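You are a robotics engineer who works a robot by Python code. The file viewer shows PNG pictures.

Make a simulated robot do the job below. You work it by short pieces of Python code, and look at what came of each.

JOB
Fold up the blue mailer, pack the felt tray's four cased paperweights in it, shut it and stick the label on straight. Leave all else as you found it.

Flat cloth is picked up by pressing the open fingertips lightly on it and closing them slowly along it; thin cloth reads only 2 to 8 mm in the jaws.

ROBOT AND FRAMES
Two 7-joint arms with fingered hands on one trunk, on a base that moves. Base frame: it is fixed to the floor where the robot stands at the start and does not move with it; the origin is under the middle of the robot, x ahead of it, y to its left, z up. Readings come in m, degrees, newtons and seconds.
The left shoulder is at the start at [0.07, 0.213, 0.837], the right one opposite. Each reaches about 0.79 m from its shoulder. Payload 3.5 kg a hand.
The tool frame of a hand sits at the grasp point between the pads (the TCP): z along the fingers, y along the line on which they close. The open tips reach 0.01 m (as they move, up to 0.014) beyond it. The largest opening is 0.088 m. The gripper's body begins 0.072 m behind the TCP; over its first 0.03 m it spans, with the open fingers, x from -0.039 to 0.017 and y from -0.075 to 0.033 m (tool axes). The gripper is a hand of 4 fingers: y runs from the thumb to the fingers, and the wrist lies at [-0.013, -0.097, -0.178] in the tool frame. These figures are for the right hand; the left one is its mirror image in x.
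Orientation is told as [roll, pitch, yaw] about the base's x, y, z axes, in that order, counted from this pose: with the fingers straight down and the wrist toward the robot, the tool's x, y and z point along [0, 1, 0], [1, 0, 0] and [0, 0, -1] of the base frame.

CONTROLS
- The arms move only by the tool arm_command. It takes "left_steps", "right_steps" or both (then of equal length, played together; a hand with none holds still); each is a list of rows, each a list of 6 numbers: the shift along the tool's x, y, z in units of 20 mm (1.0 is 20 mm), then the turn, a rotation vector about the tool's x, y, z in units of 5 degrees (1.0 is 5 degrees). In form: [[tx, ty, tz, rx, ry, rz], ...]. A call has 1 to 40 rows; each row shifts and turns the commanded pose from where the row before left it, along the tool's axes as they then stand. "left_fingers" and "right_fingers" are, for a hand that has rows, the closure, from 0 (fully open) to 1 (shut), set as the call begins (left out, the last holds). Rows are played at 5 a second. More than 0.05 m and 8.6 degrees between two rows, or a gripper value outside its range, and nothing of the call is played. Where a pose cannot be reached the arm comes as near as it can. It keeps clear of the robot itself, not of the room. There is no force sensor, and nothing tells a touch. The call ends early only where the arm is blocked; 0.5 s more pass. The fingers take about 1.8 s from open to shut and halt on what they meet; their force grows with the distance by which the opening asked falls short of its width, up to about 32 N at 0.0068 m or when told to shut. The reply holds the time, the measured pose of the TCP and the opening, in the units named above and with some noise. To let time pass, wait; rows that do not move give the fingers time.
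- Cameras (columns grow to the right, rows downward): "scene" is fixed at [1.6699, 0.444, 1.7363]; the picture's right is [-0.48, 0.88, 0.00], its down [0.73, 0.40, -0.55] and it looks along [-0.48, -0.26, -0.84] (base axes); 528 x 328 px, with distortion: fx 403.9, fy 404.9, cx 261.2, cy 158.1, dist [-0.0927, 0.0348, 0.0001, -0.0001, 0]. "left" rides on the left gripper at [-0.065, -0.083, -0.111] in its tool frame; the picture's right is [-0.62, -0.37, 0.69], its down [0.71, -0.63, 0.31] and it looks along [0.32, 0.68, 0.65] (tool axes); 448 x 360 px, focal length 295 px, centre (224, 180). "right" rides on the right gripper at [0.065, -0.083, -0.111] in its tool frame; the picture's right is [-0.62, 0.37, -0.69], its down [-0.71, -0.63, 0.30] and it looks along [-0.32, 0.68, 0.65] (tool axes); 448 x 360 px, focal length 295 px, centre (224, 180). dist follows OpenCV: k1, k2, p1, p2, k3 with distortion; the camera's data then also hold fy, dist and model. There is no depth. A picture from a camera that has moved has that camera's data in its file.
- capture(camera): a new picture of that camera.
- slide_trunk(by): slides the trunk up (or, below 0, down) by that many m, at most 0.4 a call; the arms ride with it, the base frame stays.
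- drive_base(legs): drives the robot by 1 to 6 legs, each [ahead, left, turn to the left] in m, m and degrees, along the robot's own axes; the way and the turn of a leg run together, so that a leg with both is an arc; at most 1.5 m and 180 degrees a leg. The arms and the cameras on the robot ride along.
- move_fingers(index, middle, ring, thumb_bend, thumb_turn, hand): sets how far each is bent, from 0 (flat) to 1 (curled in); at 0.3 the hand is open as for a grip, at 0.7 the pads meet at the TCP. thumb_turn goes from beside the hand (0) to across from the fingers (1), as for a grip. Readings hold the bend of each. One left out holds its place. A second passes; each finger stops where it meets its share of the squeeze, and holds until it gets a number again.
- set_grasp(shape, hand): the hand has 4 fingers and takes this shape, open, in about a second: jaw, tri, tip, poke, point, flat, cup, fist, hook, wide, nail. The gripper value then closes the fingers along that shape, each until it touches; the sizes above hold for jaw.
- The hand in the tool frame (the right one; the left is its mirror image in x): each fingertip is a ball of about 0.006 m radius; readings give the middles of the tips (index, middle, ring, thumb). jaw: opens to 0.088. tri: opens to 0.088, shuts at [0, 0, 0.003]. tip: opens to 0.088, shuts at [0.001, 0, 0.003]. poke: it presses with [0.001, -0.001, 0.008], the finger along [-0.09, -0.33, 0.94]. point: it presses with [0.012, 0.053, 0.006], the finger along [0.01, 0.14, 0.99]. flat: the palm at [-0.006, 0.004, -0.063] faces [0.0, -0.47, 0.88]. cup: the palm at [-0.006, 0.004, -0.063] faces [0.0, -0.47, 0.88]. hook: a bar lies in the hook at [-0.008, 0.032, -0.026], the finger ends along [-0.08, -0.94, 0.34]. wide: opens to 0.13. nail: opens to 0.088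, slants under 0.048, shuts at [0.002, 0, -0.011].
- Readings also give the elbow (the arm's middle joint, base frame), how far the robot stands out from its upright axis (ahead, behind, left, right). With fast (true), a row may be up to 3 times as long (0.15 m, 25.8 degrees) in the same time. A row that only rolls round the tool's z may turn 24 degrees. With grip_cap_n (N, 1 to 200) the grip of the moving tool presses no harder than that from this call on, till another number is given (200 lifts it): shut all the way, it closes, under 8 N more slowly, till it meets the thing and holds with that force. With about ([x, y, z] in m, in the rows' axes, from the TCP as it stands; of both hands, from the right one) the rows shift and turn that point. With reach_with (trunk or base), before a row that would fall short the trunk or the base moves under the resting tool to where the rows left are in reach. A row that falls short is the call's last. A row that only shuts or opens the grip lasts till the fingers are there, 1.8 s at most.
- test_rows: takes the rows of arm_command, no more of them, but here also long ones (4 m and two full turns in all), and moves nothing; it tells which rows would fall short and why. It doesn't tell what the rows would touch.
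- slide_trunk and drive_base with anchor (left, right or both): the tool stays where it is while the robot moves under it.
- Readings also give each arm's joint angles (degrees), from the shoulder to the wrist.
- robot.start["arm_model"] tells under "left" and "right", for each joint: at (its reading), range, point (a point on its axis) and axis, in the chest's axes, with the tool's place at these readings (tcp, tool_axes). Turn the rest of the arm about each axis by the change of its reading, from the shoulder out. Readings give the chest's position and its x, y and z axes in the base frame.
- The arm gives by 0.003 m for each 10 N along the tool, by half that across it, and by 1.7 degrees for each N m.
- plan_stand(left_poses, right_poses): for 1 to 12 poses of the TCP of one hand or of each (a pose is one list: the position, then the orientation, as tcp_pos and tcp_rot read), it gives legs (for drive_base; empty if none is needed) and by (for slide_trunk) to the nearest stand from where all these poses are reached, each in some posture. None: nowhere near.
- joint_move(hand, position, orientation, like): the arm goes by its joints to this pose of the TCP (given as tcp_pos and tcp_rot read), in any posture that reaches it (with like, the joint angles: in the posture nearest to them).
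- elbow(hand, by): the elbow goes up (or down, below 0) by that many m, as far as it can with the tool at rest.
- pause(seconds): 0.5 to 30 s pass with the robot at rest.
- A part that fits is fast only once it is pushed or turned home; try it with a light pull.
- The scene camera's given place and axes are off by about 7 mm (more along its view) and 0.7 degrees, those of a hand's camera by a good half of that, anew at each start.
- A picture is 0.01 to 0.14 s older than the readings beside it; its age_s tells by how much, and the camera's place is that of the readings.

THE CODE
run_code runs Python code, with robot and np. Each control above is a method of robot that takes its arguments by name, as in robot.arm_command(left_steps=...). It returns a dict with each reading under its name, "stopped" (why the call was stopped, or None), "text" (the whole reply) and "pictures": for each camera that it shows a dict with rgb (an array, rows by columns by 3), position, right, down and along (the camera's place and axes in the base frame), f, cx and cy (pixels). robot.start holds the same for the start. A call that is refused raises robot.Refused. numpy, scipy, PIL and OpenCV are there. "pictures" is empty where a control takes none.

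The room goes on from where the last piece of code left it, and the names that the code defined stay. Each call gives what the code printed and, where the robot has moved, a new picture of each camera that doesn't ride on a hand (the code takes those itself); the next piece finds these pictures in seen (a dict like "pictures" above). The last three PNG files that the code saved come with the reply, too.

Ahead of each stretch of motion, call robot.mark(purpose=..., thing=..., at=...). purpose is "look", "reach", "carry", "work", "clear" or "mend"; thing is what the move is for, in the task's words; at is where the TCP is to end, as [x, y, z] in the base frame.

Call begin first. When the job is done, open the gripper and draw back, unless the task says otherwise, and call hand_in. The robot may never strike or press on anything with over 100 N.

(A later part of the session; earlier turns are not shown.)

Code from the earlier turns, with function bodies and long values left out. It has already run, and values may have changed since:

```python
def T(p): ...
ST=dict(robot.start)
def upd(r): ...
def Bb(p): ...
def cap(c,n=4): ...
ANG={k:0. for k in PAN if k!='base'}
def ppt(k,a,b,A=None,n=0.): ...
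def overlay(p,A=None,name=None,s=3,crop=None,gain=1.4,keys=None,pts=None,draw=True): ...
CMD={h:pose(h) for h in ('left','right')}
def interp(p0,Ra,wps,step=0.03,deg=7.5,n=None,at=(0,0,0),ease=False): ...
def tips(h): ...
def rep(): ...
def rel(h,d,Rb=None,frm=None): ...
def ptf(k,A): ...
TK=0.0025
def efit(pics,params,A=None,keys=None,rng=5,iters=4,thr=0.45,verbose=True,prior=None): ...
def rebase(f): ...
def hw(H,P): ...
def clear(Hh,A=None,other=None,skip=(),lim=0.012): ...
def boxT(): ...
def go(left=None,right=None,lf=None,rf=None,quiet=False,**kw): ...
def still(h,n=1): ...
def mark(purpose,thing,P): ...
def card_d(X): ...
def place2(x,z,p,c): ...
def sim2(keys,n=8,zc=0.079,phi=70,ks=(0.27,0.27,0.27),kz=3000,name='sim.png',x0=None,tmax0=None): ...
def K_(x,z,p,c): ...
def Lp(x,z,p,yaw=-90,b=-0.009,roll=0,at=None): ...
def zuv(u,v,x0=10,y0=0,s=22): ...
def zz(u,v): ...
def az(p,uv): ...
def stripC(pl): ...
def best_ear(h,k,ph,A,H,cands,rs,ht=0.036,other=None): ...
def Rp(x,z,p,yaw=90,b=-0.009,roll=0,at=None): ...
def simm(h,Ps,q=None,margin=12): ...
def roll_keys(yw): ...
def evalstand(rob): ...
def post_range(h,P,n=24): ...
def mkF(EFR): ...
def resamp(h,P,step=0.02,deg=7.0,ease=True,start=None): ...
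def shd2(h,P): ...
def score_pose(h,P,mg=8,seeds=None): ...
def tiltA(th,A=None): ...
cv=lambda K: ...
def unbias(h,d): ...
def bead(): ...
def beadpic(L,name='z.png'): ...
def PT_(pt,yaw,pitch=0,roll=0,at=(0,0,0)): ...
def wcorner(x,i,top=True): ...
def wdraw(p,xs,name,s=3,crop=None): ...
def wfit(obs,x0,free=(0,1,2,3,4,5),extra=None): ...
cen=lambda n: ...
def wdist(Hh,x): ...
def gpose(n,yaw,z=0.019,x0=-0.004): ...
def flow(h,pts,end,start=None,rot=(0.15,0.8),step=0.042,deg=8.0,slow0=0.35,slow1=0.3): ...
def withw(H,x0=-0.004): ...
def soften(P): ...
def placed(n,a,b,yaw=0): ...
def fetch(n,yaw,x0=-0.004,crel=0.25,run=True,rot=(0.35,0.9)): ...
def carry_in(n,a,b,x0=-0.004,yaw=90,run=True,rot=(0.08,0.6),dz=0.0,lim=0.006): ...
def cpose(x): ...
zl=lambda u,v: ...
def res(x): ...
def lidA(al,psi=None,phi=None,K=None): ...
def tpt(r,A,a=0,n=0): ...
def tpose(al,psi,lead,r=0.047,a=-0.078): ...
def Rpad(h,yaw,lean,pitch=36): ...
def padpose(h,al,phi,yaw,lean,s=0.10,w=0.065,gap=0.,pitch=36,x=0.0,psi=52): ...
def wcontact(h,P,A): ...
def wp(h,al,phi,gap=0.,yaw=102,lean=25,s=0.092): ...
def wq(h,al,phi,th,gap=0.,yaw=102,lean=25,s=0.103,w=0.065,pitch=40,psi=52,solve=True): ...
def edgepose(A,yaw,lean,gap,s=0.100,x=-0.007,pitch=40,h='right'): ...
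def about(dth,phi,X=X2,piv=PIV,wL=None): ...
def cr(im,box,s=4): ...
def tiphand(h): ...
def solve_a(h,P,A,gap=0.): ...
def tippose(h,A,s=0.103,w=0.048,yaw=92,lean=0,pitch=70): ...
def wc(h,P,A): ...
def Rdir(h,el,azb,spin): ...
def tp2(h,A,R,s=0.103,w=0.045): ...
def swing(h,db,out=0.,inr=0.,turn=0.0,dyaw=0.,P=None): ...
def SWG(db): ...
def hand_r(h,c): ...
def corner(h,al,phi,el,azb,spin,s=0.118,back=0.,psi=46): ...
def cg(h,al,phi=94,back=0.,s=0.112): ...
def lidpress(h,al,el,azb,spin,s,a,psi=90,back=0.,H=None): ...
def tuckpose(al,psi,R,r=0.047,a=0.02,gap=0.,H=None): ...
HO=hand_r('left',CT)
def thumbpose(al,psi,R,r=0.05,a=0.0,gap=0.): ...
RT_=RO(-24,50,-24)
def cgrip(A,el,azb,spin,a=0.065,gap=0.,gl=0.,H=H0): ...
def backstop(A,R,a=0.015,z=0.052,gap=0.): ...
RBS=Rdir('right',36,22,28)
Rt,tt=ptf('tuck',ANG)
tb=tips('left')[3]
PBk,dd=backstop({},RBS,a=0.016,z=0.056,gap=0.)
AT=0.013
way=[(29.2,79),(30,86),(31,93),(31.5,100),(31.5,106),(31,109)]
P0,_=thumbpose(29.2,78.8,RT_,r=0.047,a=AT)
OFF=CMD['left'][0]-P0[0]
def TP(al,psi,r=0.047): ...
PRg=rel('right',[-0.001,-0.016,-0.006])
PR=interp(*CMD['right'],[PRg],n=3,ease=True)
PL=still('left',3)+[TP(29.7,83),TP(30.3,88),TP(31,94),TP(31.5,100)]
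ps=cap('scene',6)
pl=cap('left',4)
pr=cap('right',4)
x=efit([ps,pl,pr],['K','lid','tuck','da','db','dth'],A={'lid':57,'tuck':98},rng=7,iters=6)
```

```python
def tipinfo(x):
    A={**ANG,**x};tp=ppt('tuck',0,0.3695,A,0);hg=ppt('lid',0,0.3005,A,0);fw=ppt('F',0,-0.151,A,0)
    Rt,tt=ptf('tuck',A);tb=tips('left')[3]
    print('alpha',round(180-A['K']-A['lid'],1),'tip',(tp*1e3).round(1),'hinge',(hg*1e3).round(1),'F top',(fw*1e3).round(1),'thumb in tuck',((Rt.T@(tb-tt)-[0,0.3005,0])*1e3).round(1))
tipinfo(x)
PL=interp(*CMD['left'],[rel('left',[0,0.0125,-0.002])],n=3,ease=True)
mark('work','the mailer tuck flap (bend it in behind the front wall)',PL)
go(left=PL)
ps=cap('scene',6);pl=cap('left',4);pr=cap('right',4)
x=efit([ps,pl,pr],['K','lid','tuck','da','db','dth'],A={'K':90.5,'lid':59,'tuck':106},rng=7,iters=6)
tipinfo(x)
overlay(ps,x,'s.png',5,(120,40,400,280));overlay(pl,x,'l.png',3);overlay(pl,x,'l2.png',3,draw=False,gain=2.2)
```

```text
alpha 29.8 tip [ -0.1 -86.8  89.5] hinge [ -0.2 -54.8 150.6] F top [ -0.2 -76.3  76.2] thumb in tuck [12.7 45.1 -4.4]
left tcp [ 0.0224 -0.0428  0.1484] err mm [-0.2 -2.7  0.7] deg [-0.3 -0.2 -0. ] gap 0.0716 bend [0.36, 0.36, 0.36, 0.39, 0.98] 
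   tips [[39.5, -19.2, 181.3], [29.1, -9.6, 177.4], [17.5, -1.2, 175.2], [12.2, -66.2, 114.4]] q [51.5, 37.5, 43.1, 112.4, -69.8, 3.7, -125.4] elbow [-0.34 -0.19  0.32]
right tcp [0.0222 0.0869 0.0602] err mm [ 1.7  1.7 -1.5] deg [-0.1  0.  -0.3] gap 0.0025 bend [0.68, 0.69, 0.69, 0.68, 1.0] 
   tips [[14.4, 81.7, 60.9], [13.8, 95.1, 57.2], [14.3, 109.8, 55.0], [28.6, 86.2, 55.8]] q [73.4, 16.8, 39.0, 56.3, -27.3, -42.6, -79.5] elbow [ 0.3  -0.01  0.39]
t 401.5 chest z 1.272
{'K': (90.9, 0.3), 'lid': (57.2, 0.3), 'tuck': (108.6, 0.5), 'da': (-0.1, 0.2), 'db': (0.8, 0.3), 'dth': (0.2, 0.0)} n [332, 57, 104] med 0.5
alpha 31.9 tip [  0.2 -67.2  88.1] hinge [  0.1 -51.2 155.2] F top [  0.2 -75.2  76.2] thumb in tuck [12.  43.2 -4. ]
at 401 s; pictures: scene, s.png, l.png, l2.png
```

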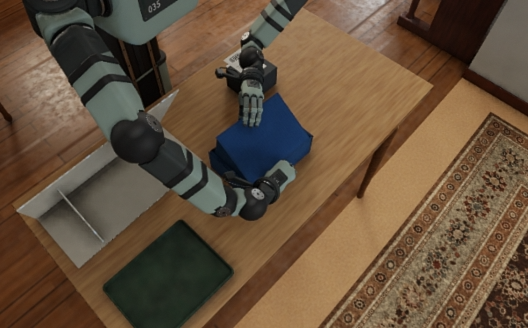

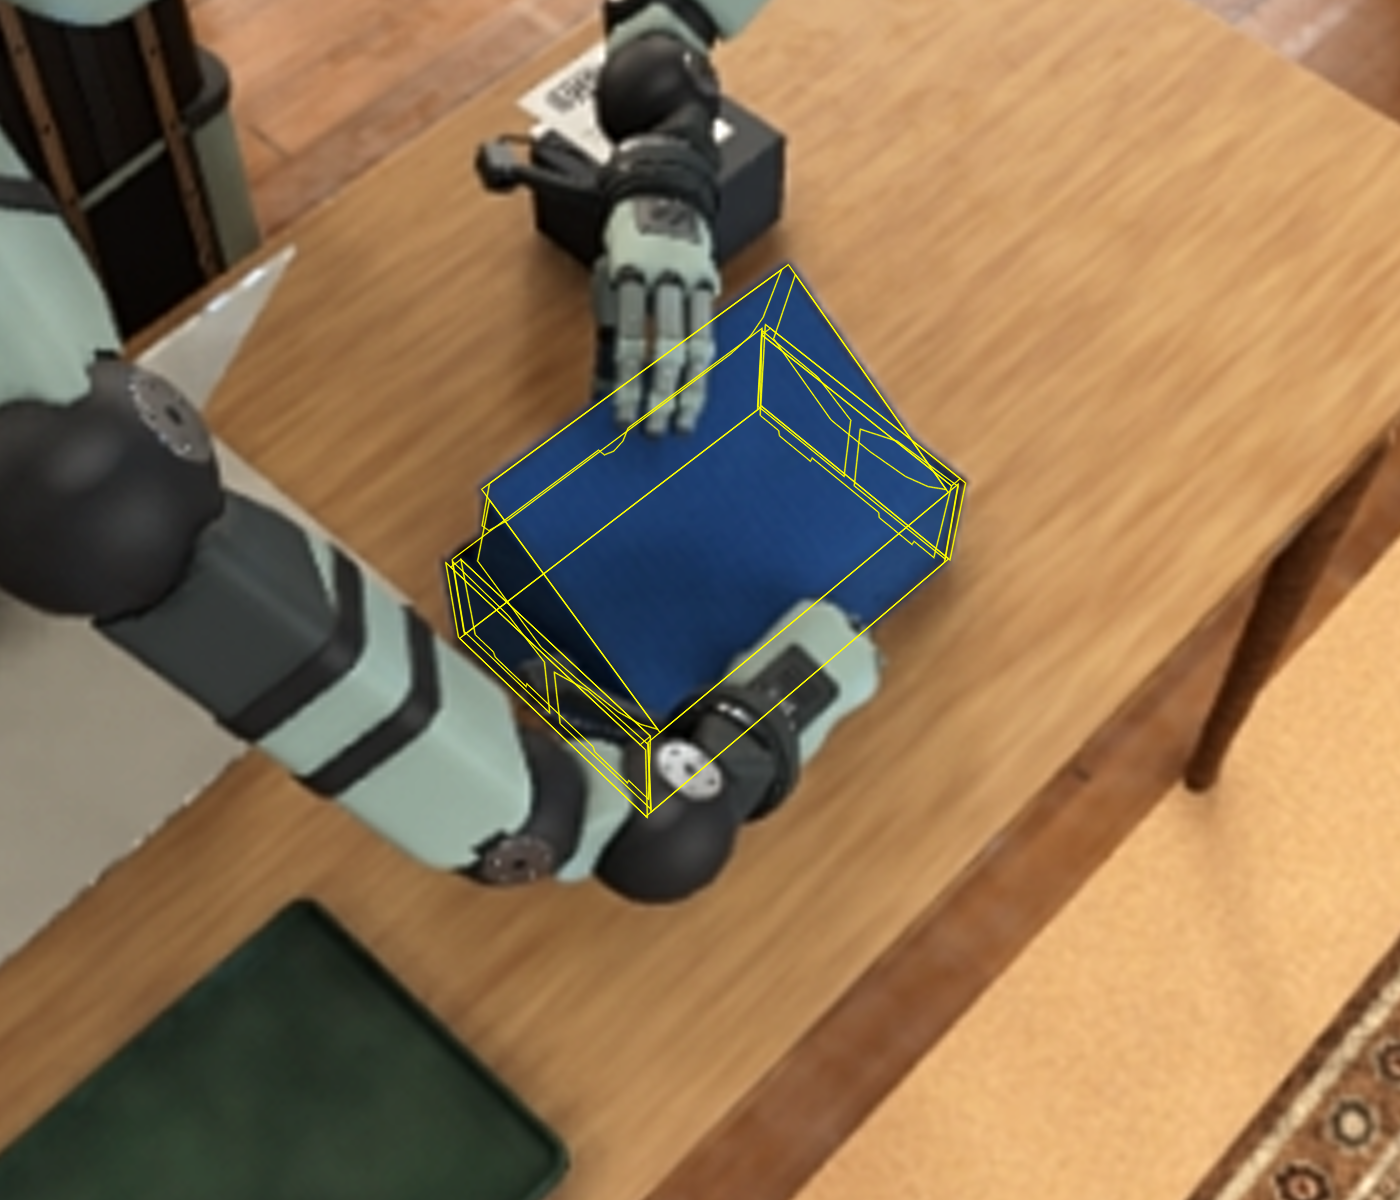

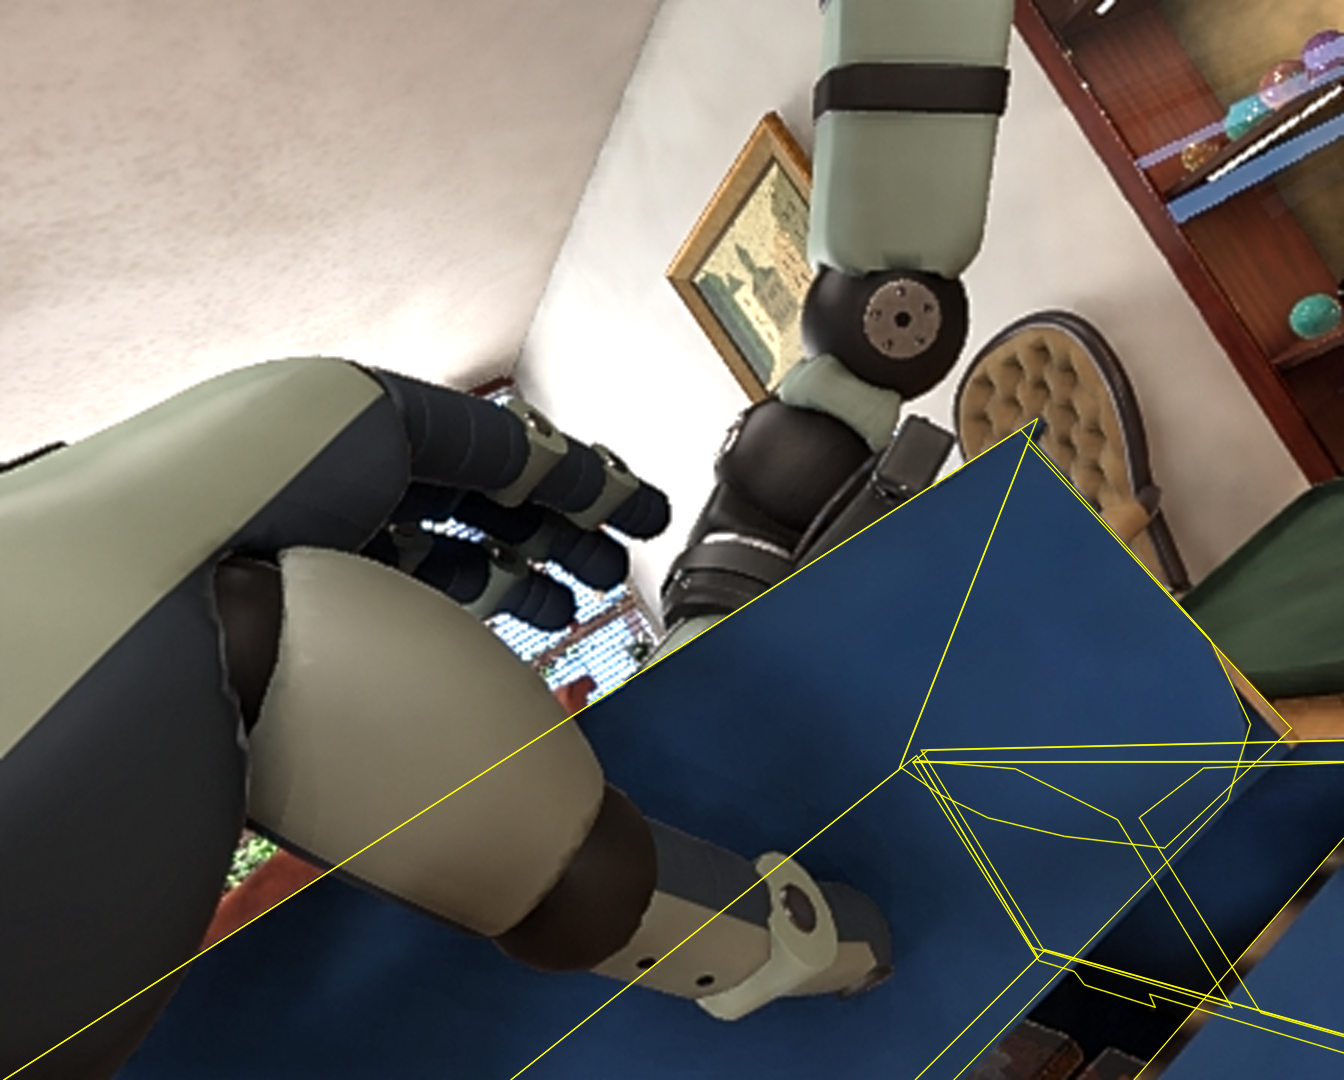

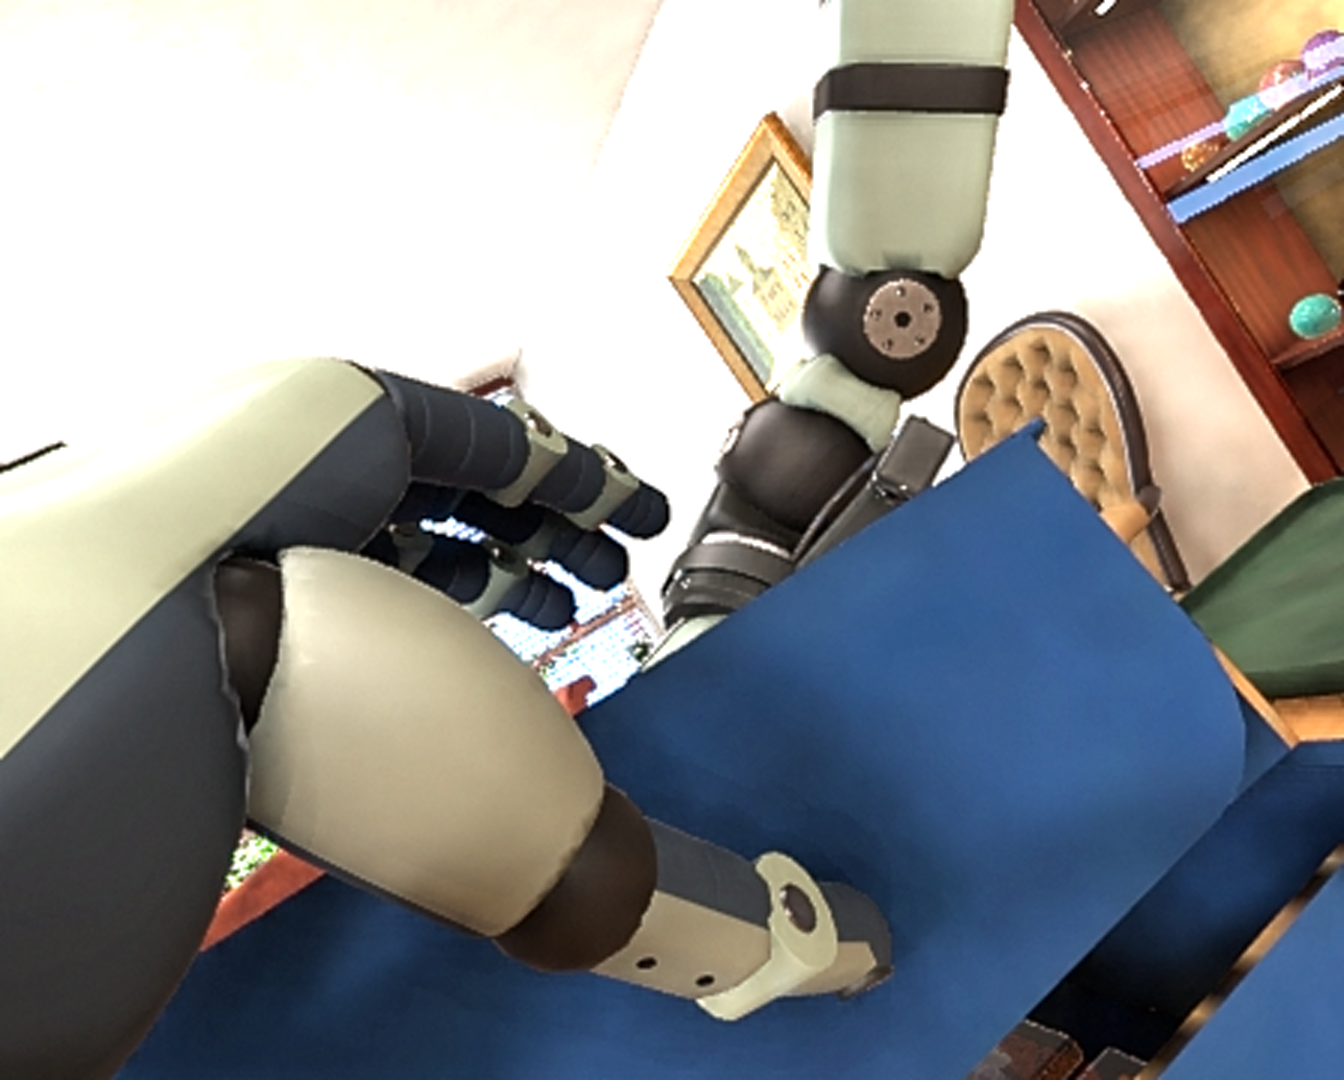

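```python
PL=interp(*CMD['left'],[rel('left',[0,-0.0022,-0.013])],n=3,ease=True)
mark('work','the mailer lid (lower the tuck in behind the front wall)',PL)
go(left=PL)
ps=cap('scene',6);pl=cap('left',4);pr=cap('right',4)
x=efit([ps,pl,pr],['K','lid','tuck','da','db','dth'],A={'K':90.7,'lid':61,'tuck':108},rng=9,iters=6)
tipinfo(x)
overlay(ps,x,'s.png',5,(120,40,400,280));overlay(pl,x,'l.png',3);overlay(pl,x,'l2.png',3,draw=False,gain=2.2)
```

```text
left tcp [ 0.0226 -0.0434  0.1357] err mm [-0.1 -1.   1. ] deg [-0.1 -0.1  0. ] gap 0.0732 bend [0.36, 0.36, 0.36, 0.37, 0.99] 
   tips [[39.7, -19.9, 168.6], [29.3, -10.2, 164.8], [17.7, -1.8, 162.6], [11.8, -67.3, 101.1]] q [49.7, 36.3, 43.3, 109.2, -70.5, 2.8, -124.3] elbow [-0.33 -0.19  0.32]
right tcp [0.0215 0.0886 0.0597] err mm [ 0.9  3.4 -2. ] deg [-0.1 -0.1 -0.4] gap 0.0031 bend [0.69, 0.69, 0.69, 0.68, 1.0] 
   tips [[14.0, 82.5, 61.3], [13.1, 96.8, 56.7], [13.6, 111.5, 54.5], [27.9, 87.8, 55.3]] q [73.4, 16.8, 39.0, 56.3, -27.3, -42.5, -79.5] elbow [ 0.3  -0.01  0.39]
t 402.6 chest z 1.2721
{'K': (91.8, 0.3), 'lid': (57.7, 0.3), 'tuck': (109.6, 0.7), 'da': (0.1, 0.2), 'db': (1.5, 0.4), 'dth': (0.3, 0.0)} n [356, 63, 112] med 0.51
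alpha 30.5 tip [  0.5 -66.6  84.4] hinge [  0.4 -53.6 152.1] F top [  0.5 -74.5  76.2] thumb in tuck [11.3 52.7 -2.7]
at 403 s; pictures: scene, s.png, l.png, l2.png
```

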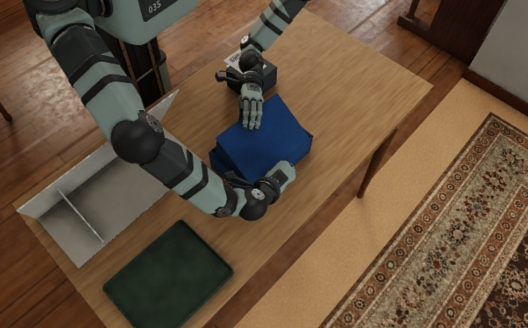

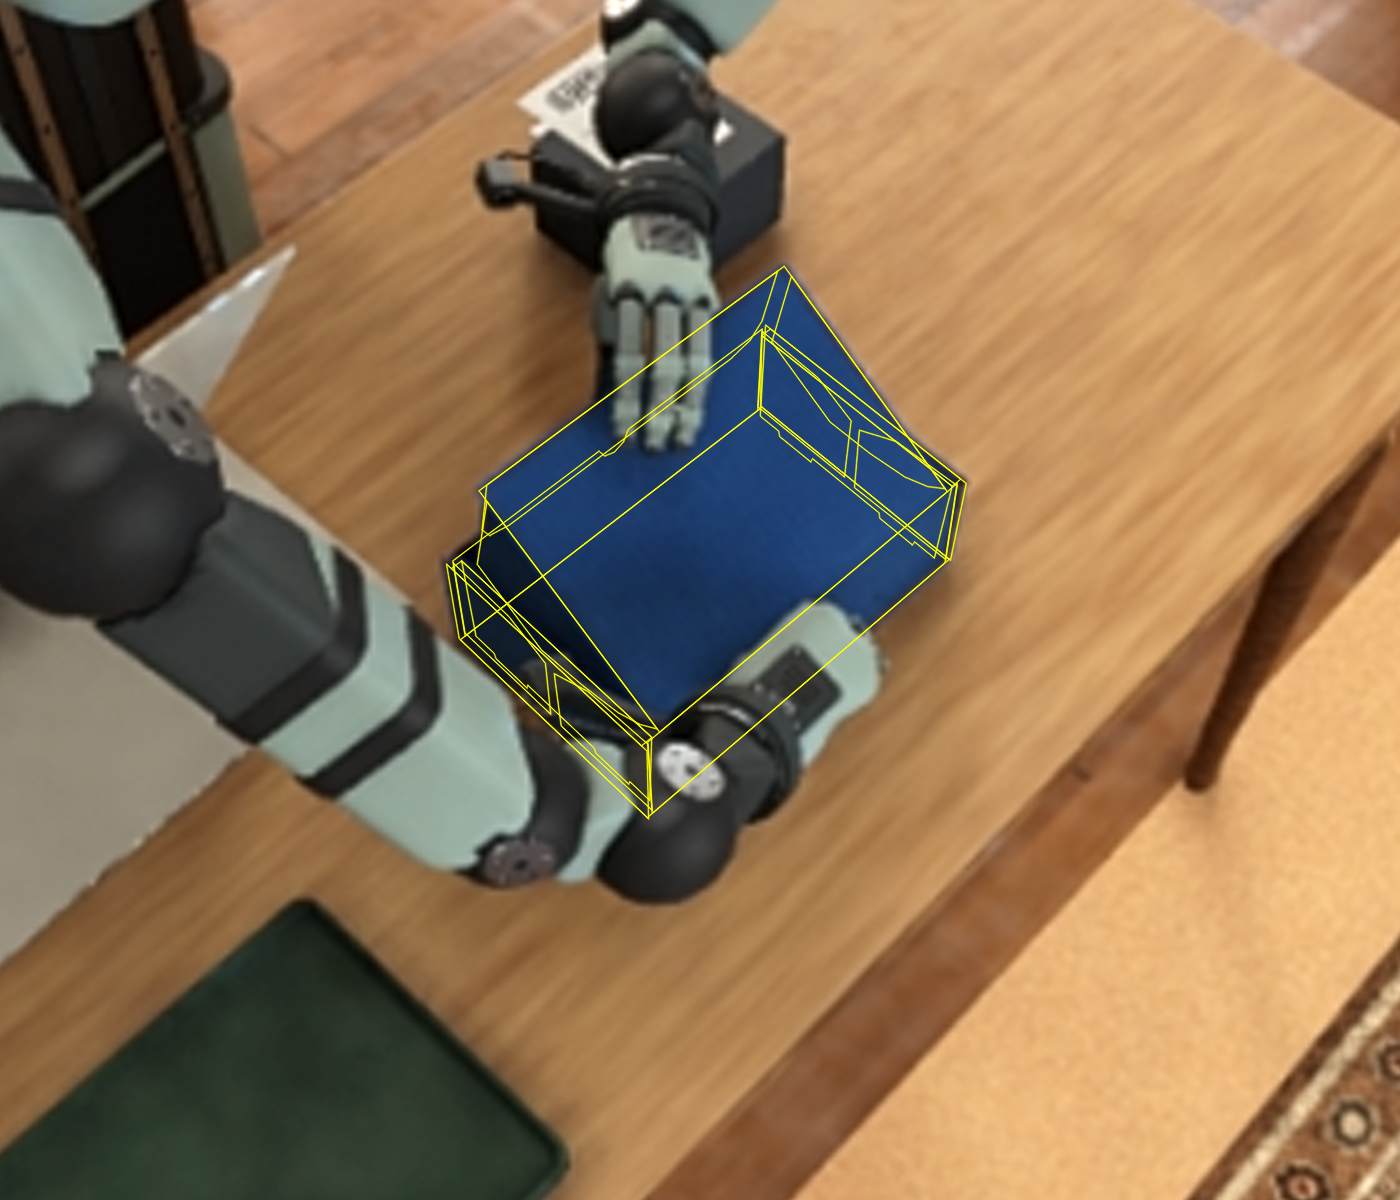

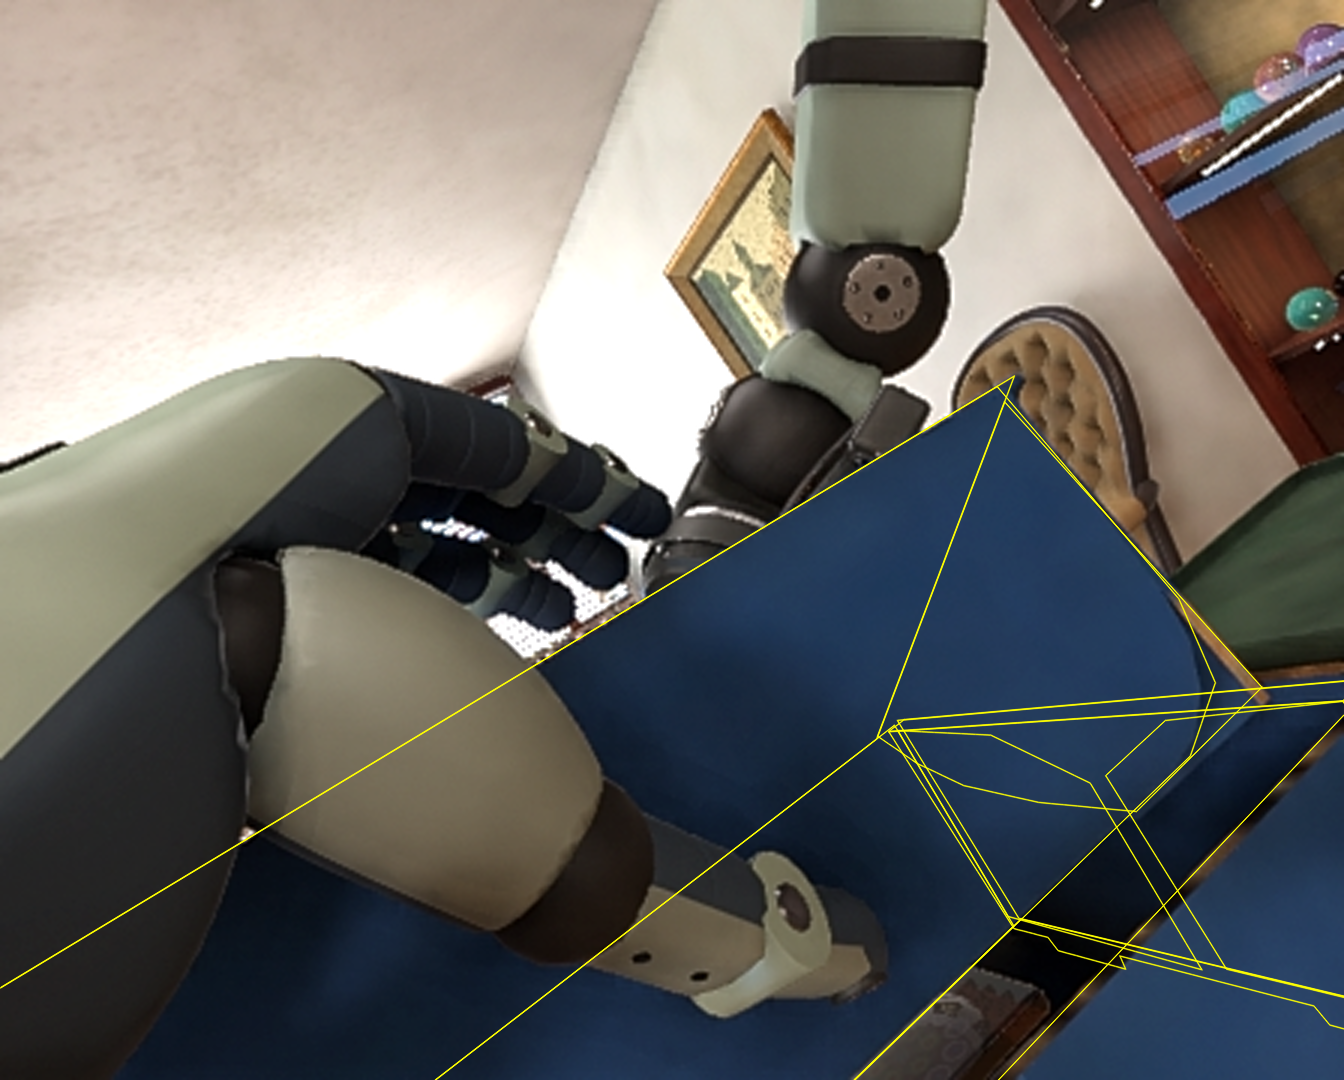

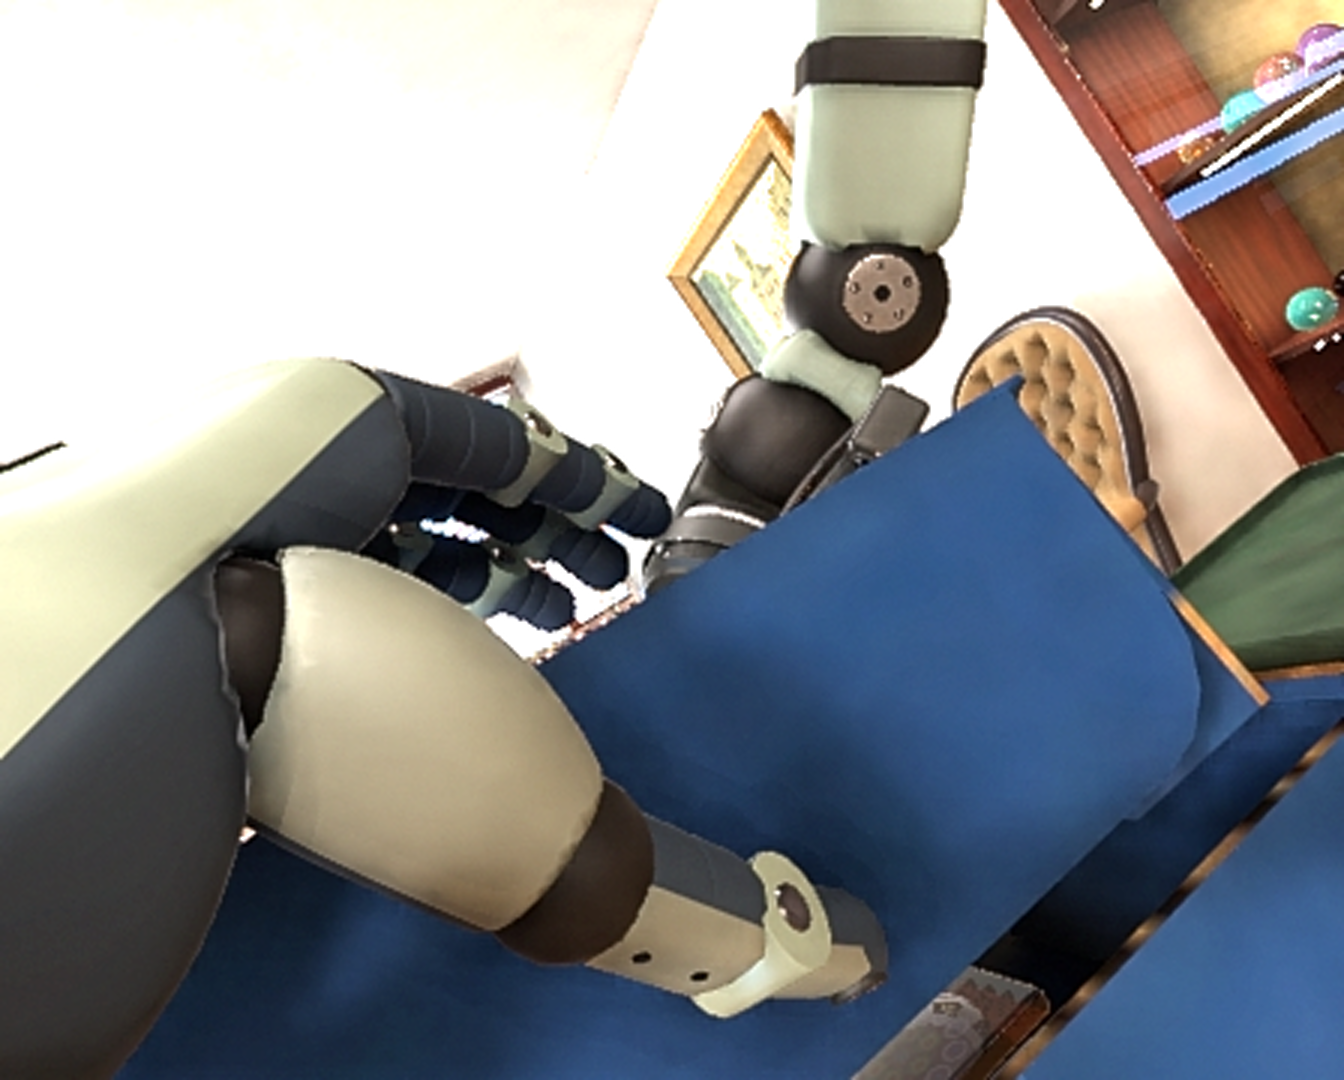

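```python
mark('work','the mailer lid (press it down with the fingers, thumb holds the tuck in)',CMD['left'])
r=upd(robot.move_fingers(hand='left',index=0.72,middle=0.72,ring=0.72));print(r['stopped']);rep()
ps=cap('scene',6);pl=cap('left',4);pr=cap('right',4)
x=efit([ps,pl,pr],['K','lid','tuck','da','db','dth'],A={'K':91.5,'lid':63,'tuck':111},rng=9,iters=6)
tipinfo(x)
overlay(ps,x,'s.png',5,(120,40,400,280));overlay(pl,x,'l.png',3);overlay(pl,x,'l2.png',3,draw=False,gain=2.2)
```

```text
None
left tcp [ 0.0242 -0.0426  0.1354] err mm [ 1.5 -0.2  0.7] deg [-0.   0.   0.1] gap 0.0394 bend [0.71, 0.71, 0.72, 0.36, 0.99] 
   tips [[30.4, -42.8, 139.8], [19.9, -33.4, 136.2], [7.1, -27.1, 132.2], [11.8, -70.6, 97.4]] q [49.7, 36.2, 43.4, 108.9, -70.6, 2.7, -124.3] elbow [-0.33 -0.19  0.31]
right tcp [0.0217 0.0856 0.0602] err mm [ 1.1  0.4 -1.5] deg [-0.4  0.  -0.1] gap 0.0025 bend [0.68, 0.69, 0.69, 0.68, 1.0] 
   tips [[13.4, 79.6, 61.0], [13.3, 93.8, 57.2], [13.7, 108.5, 54.9], [28.1, 84.8, 55.8]] q [73.4, 16.8, 38.9, 56.6, -27.3, -42.4, -79.6] elbow [ 0.3  -0.01  0.39]
t 403.8 chest z 1.2723
{'K': (91.7, 0.3), 'lid': (66.0, 0.3), 'tuck': (107.1, 0.8), 'da': (-0.3, 0.3), 'db': (0.4, 0.4), 'dth': (0.0, 0.0)} n [348, 40, 121] med 0.56
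alpha 22.3 tip [ -0.3 -70.4  64.2] hinge [ -0.3 -64.2 132.9] F top [ -0.3 -75.6  76.2] thumb in tuck [12.  35.9 -1.9]
at 404 s; pictures: scene, s.png, l.png, l2.png
```

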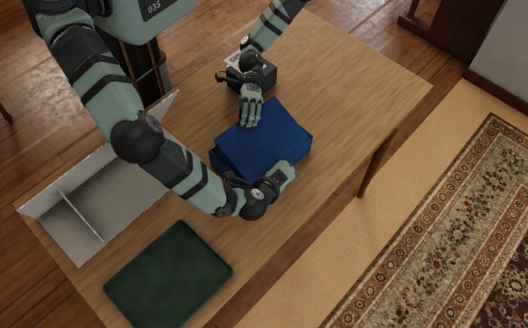

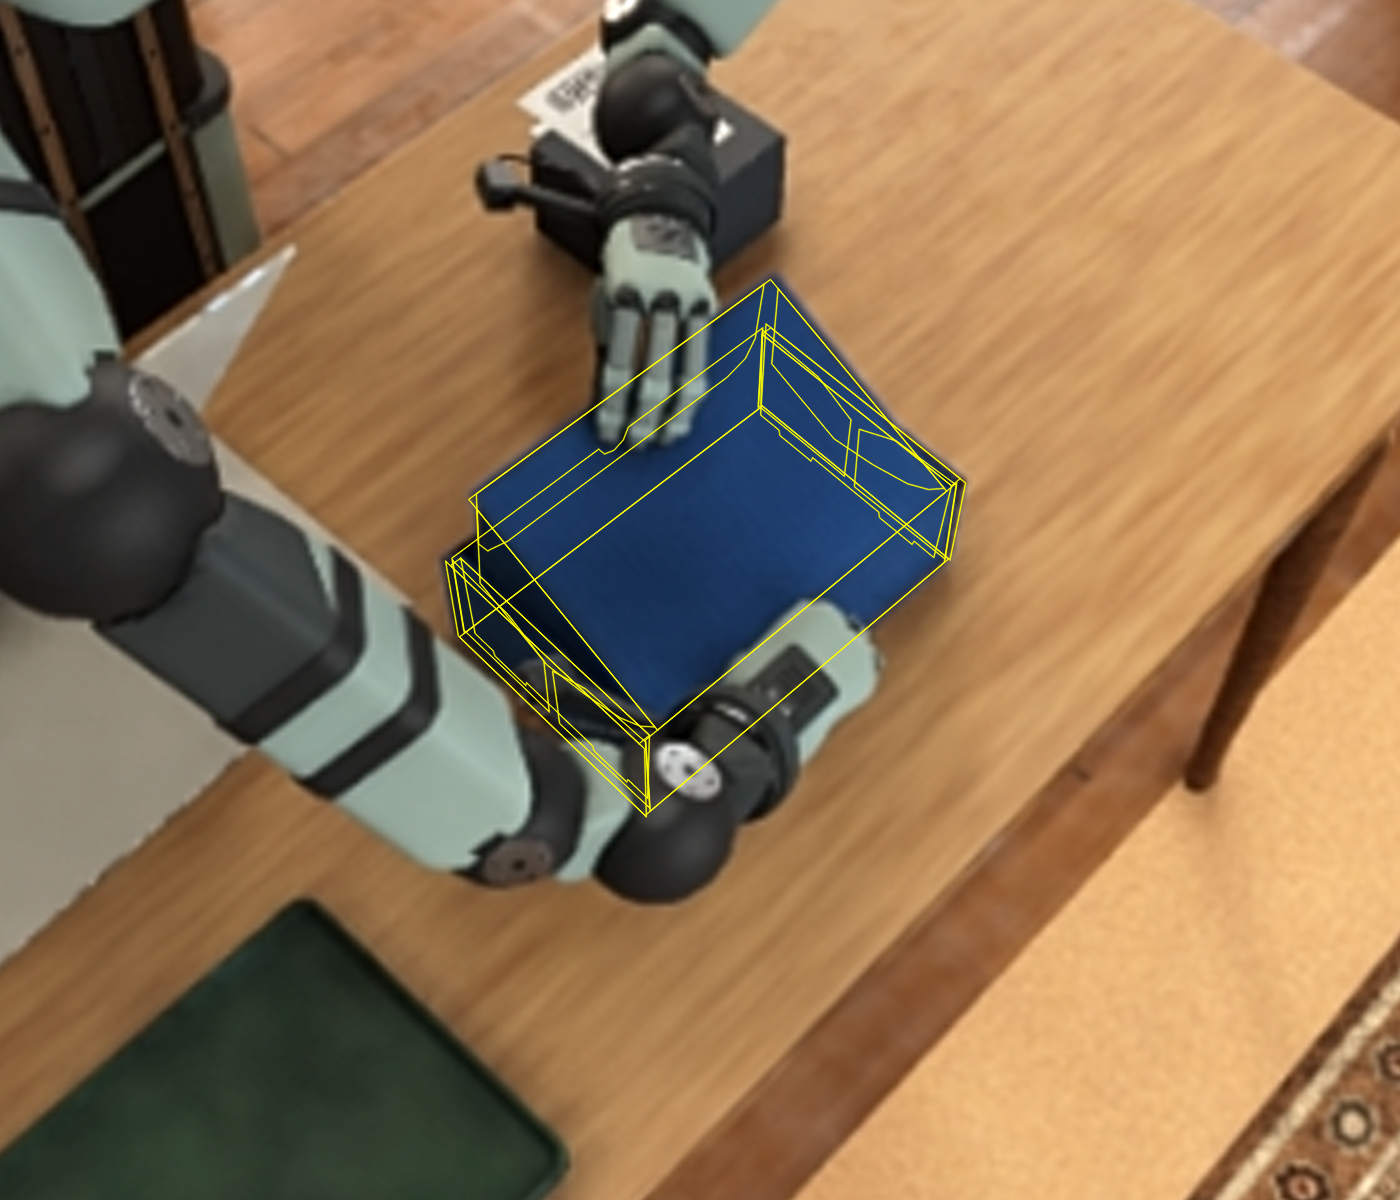

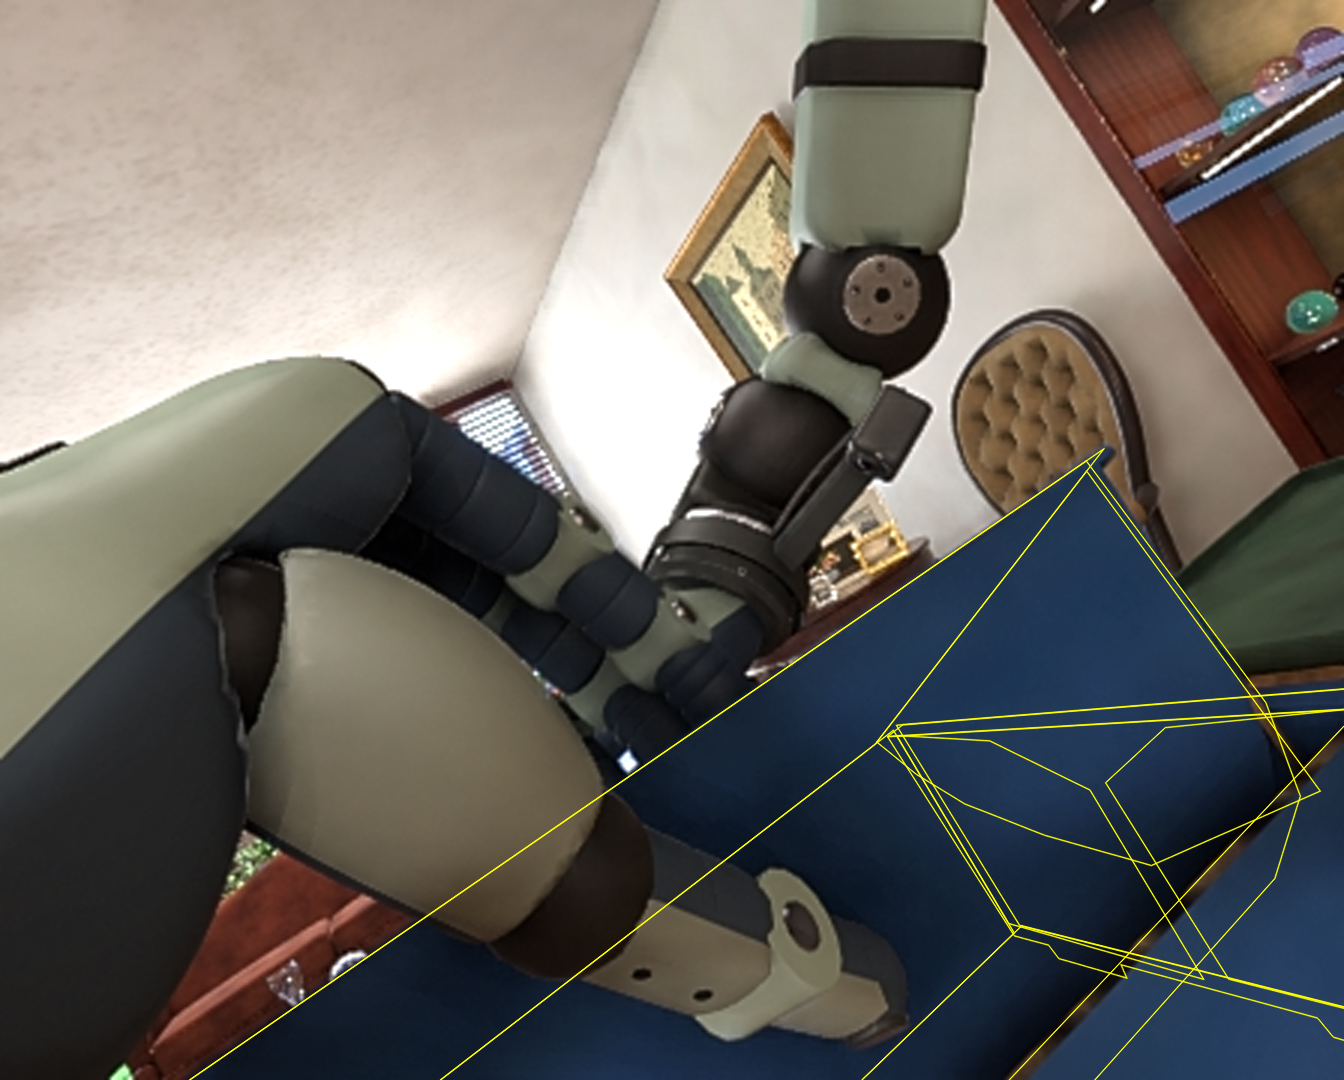

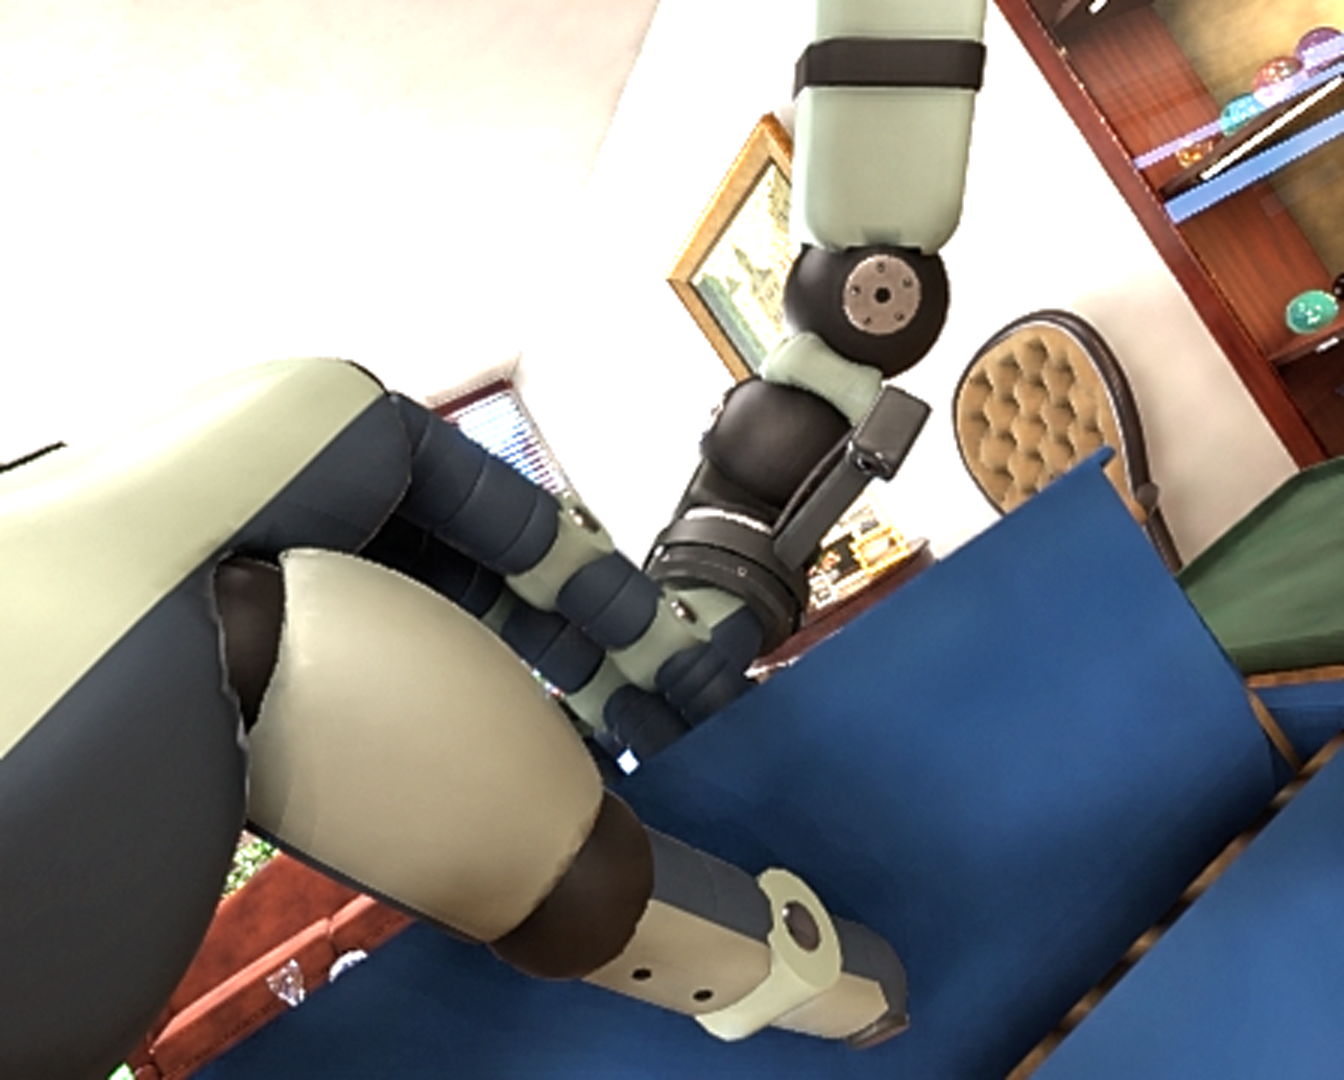

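```python
print(np.array(ST['left_fingertips']))
Hc=hand_r('left',1.0);print({k:Hc[k][-1].round(4) for k in Hc})
print({k:HO[k][-1].round(4) for k in HO})
print(robot.start['arm_model']['left'])
```

```text
[[-0.0057  0.0049  0.0014]
 [ 0.0088  0.0049  0.0011]
 [ 0.0231  0.0022 -0.0019]
 [ 0.0004 -0.0488  0.0009]]
{'index': array([-0.0045,  0.0064,  0.0032,  0.0062]), 'middle': array([0.009 , 0.0064, 0.0042, 0.0062]), 'ring': array([0.023 , 0.0064, 0.0002, 0.0062]), 'thumb': array([-0.    , -0.0076,  0.0035,  0.0062]), 'thenar': array([ 0.   , -0.024, -0.068,  0.015]), 'palm': array([ 0.024, -0.03 , -0.103,  0.018]), 'wrist': array([ 0.013, -0.097, -0.178,  0.036]), 'cam': array([-0.071, -0.094, -0.123,  0.018])}
{'index': array([-0.0045,  0.0434,  0.0026,  0.0062]), 'middle': array([0.009 , 0.0434, 0.0036, 0.0062]), 'ring': array([ 0.023 ,  0.0434, -0.0004,  0.0062]), 'thumb': array([-0.    , -0.0436,  0.0016,  0.0062]), 'thenar': array([ 0.   , -0.024, -0.068,  0.015]), 'palm': array([ 0.024, -0.03 , -0.103,  0.018]), 'wrist': array([ 0.013, -0.097, -0.178,  0.036]), 'cam': array([-0.071, -0.094, -0.123,  0.018])}
{'at': [169.76, -8.7, -56.02, 91.88, -62.48, -41.24, 9.53], 'range': [[-66.0, 170.0], [-23.0, 147.0], [-147.0, 147.0], [2.0, 144.0], [-84.0, 84.0], [-115.0, 115.0], [-172.0, 172.0]], 'point': [[0.0682, 0.1449, 0.0004], [0.0682, 0.2124, 0.0004], [0.0836, 0.1989, 0.0866], [0.1361, 0.1913, 0.2883], [0.2671, 0.3703, 0.3151], [0.3374, 0.3624, 0.3002], [0.3707, 0.3625, 0.2564]], 'axis': [[0.0, -1.0, -0.0006], [-0.9844, -0.0001, 0.1758], [-0.1738, 0.1519, -0.973], [-0.8015, 0.5523, 0.2294], [0.1924, -0.125, 0.9733], [-0.1318, -0.9862, -0.1006], [-0.6043, -0.0005, 0.7967]], 'slides': [False, False, False, False, False, False, False], 'tcp': [0.4349, 0.3499, 0.1227],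 'tool_axes': [[0.0, 1.0, 0.0006], [1.0, 0.0, 0.0032], [0.0032, 0.0006, -1.0]]}
at 404 s; pictures: none, as the robot has not moved
```

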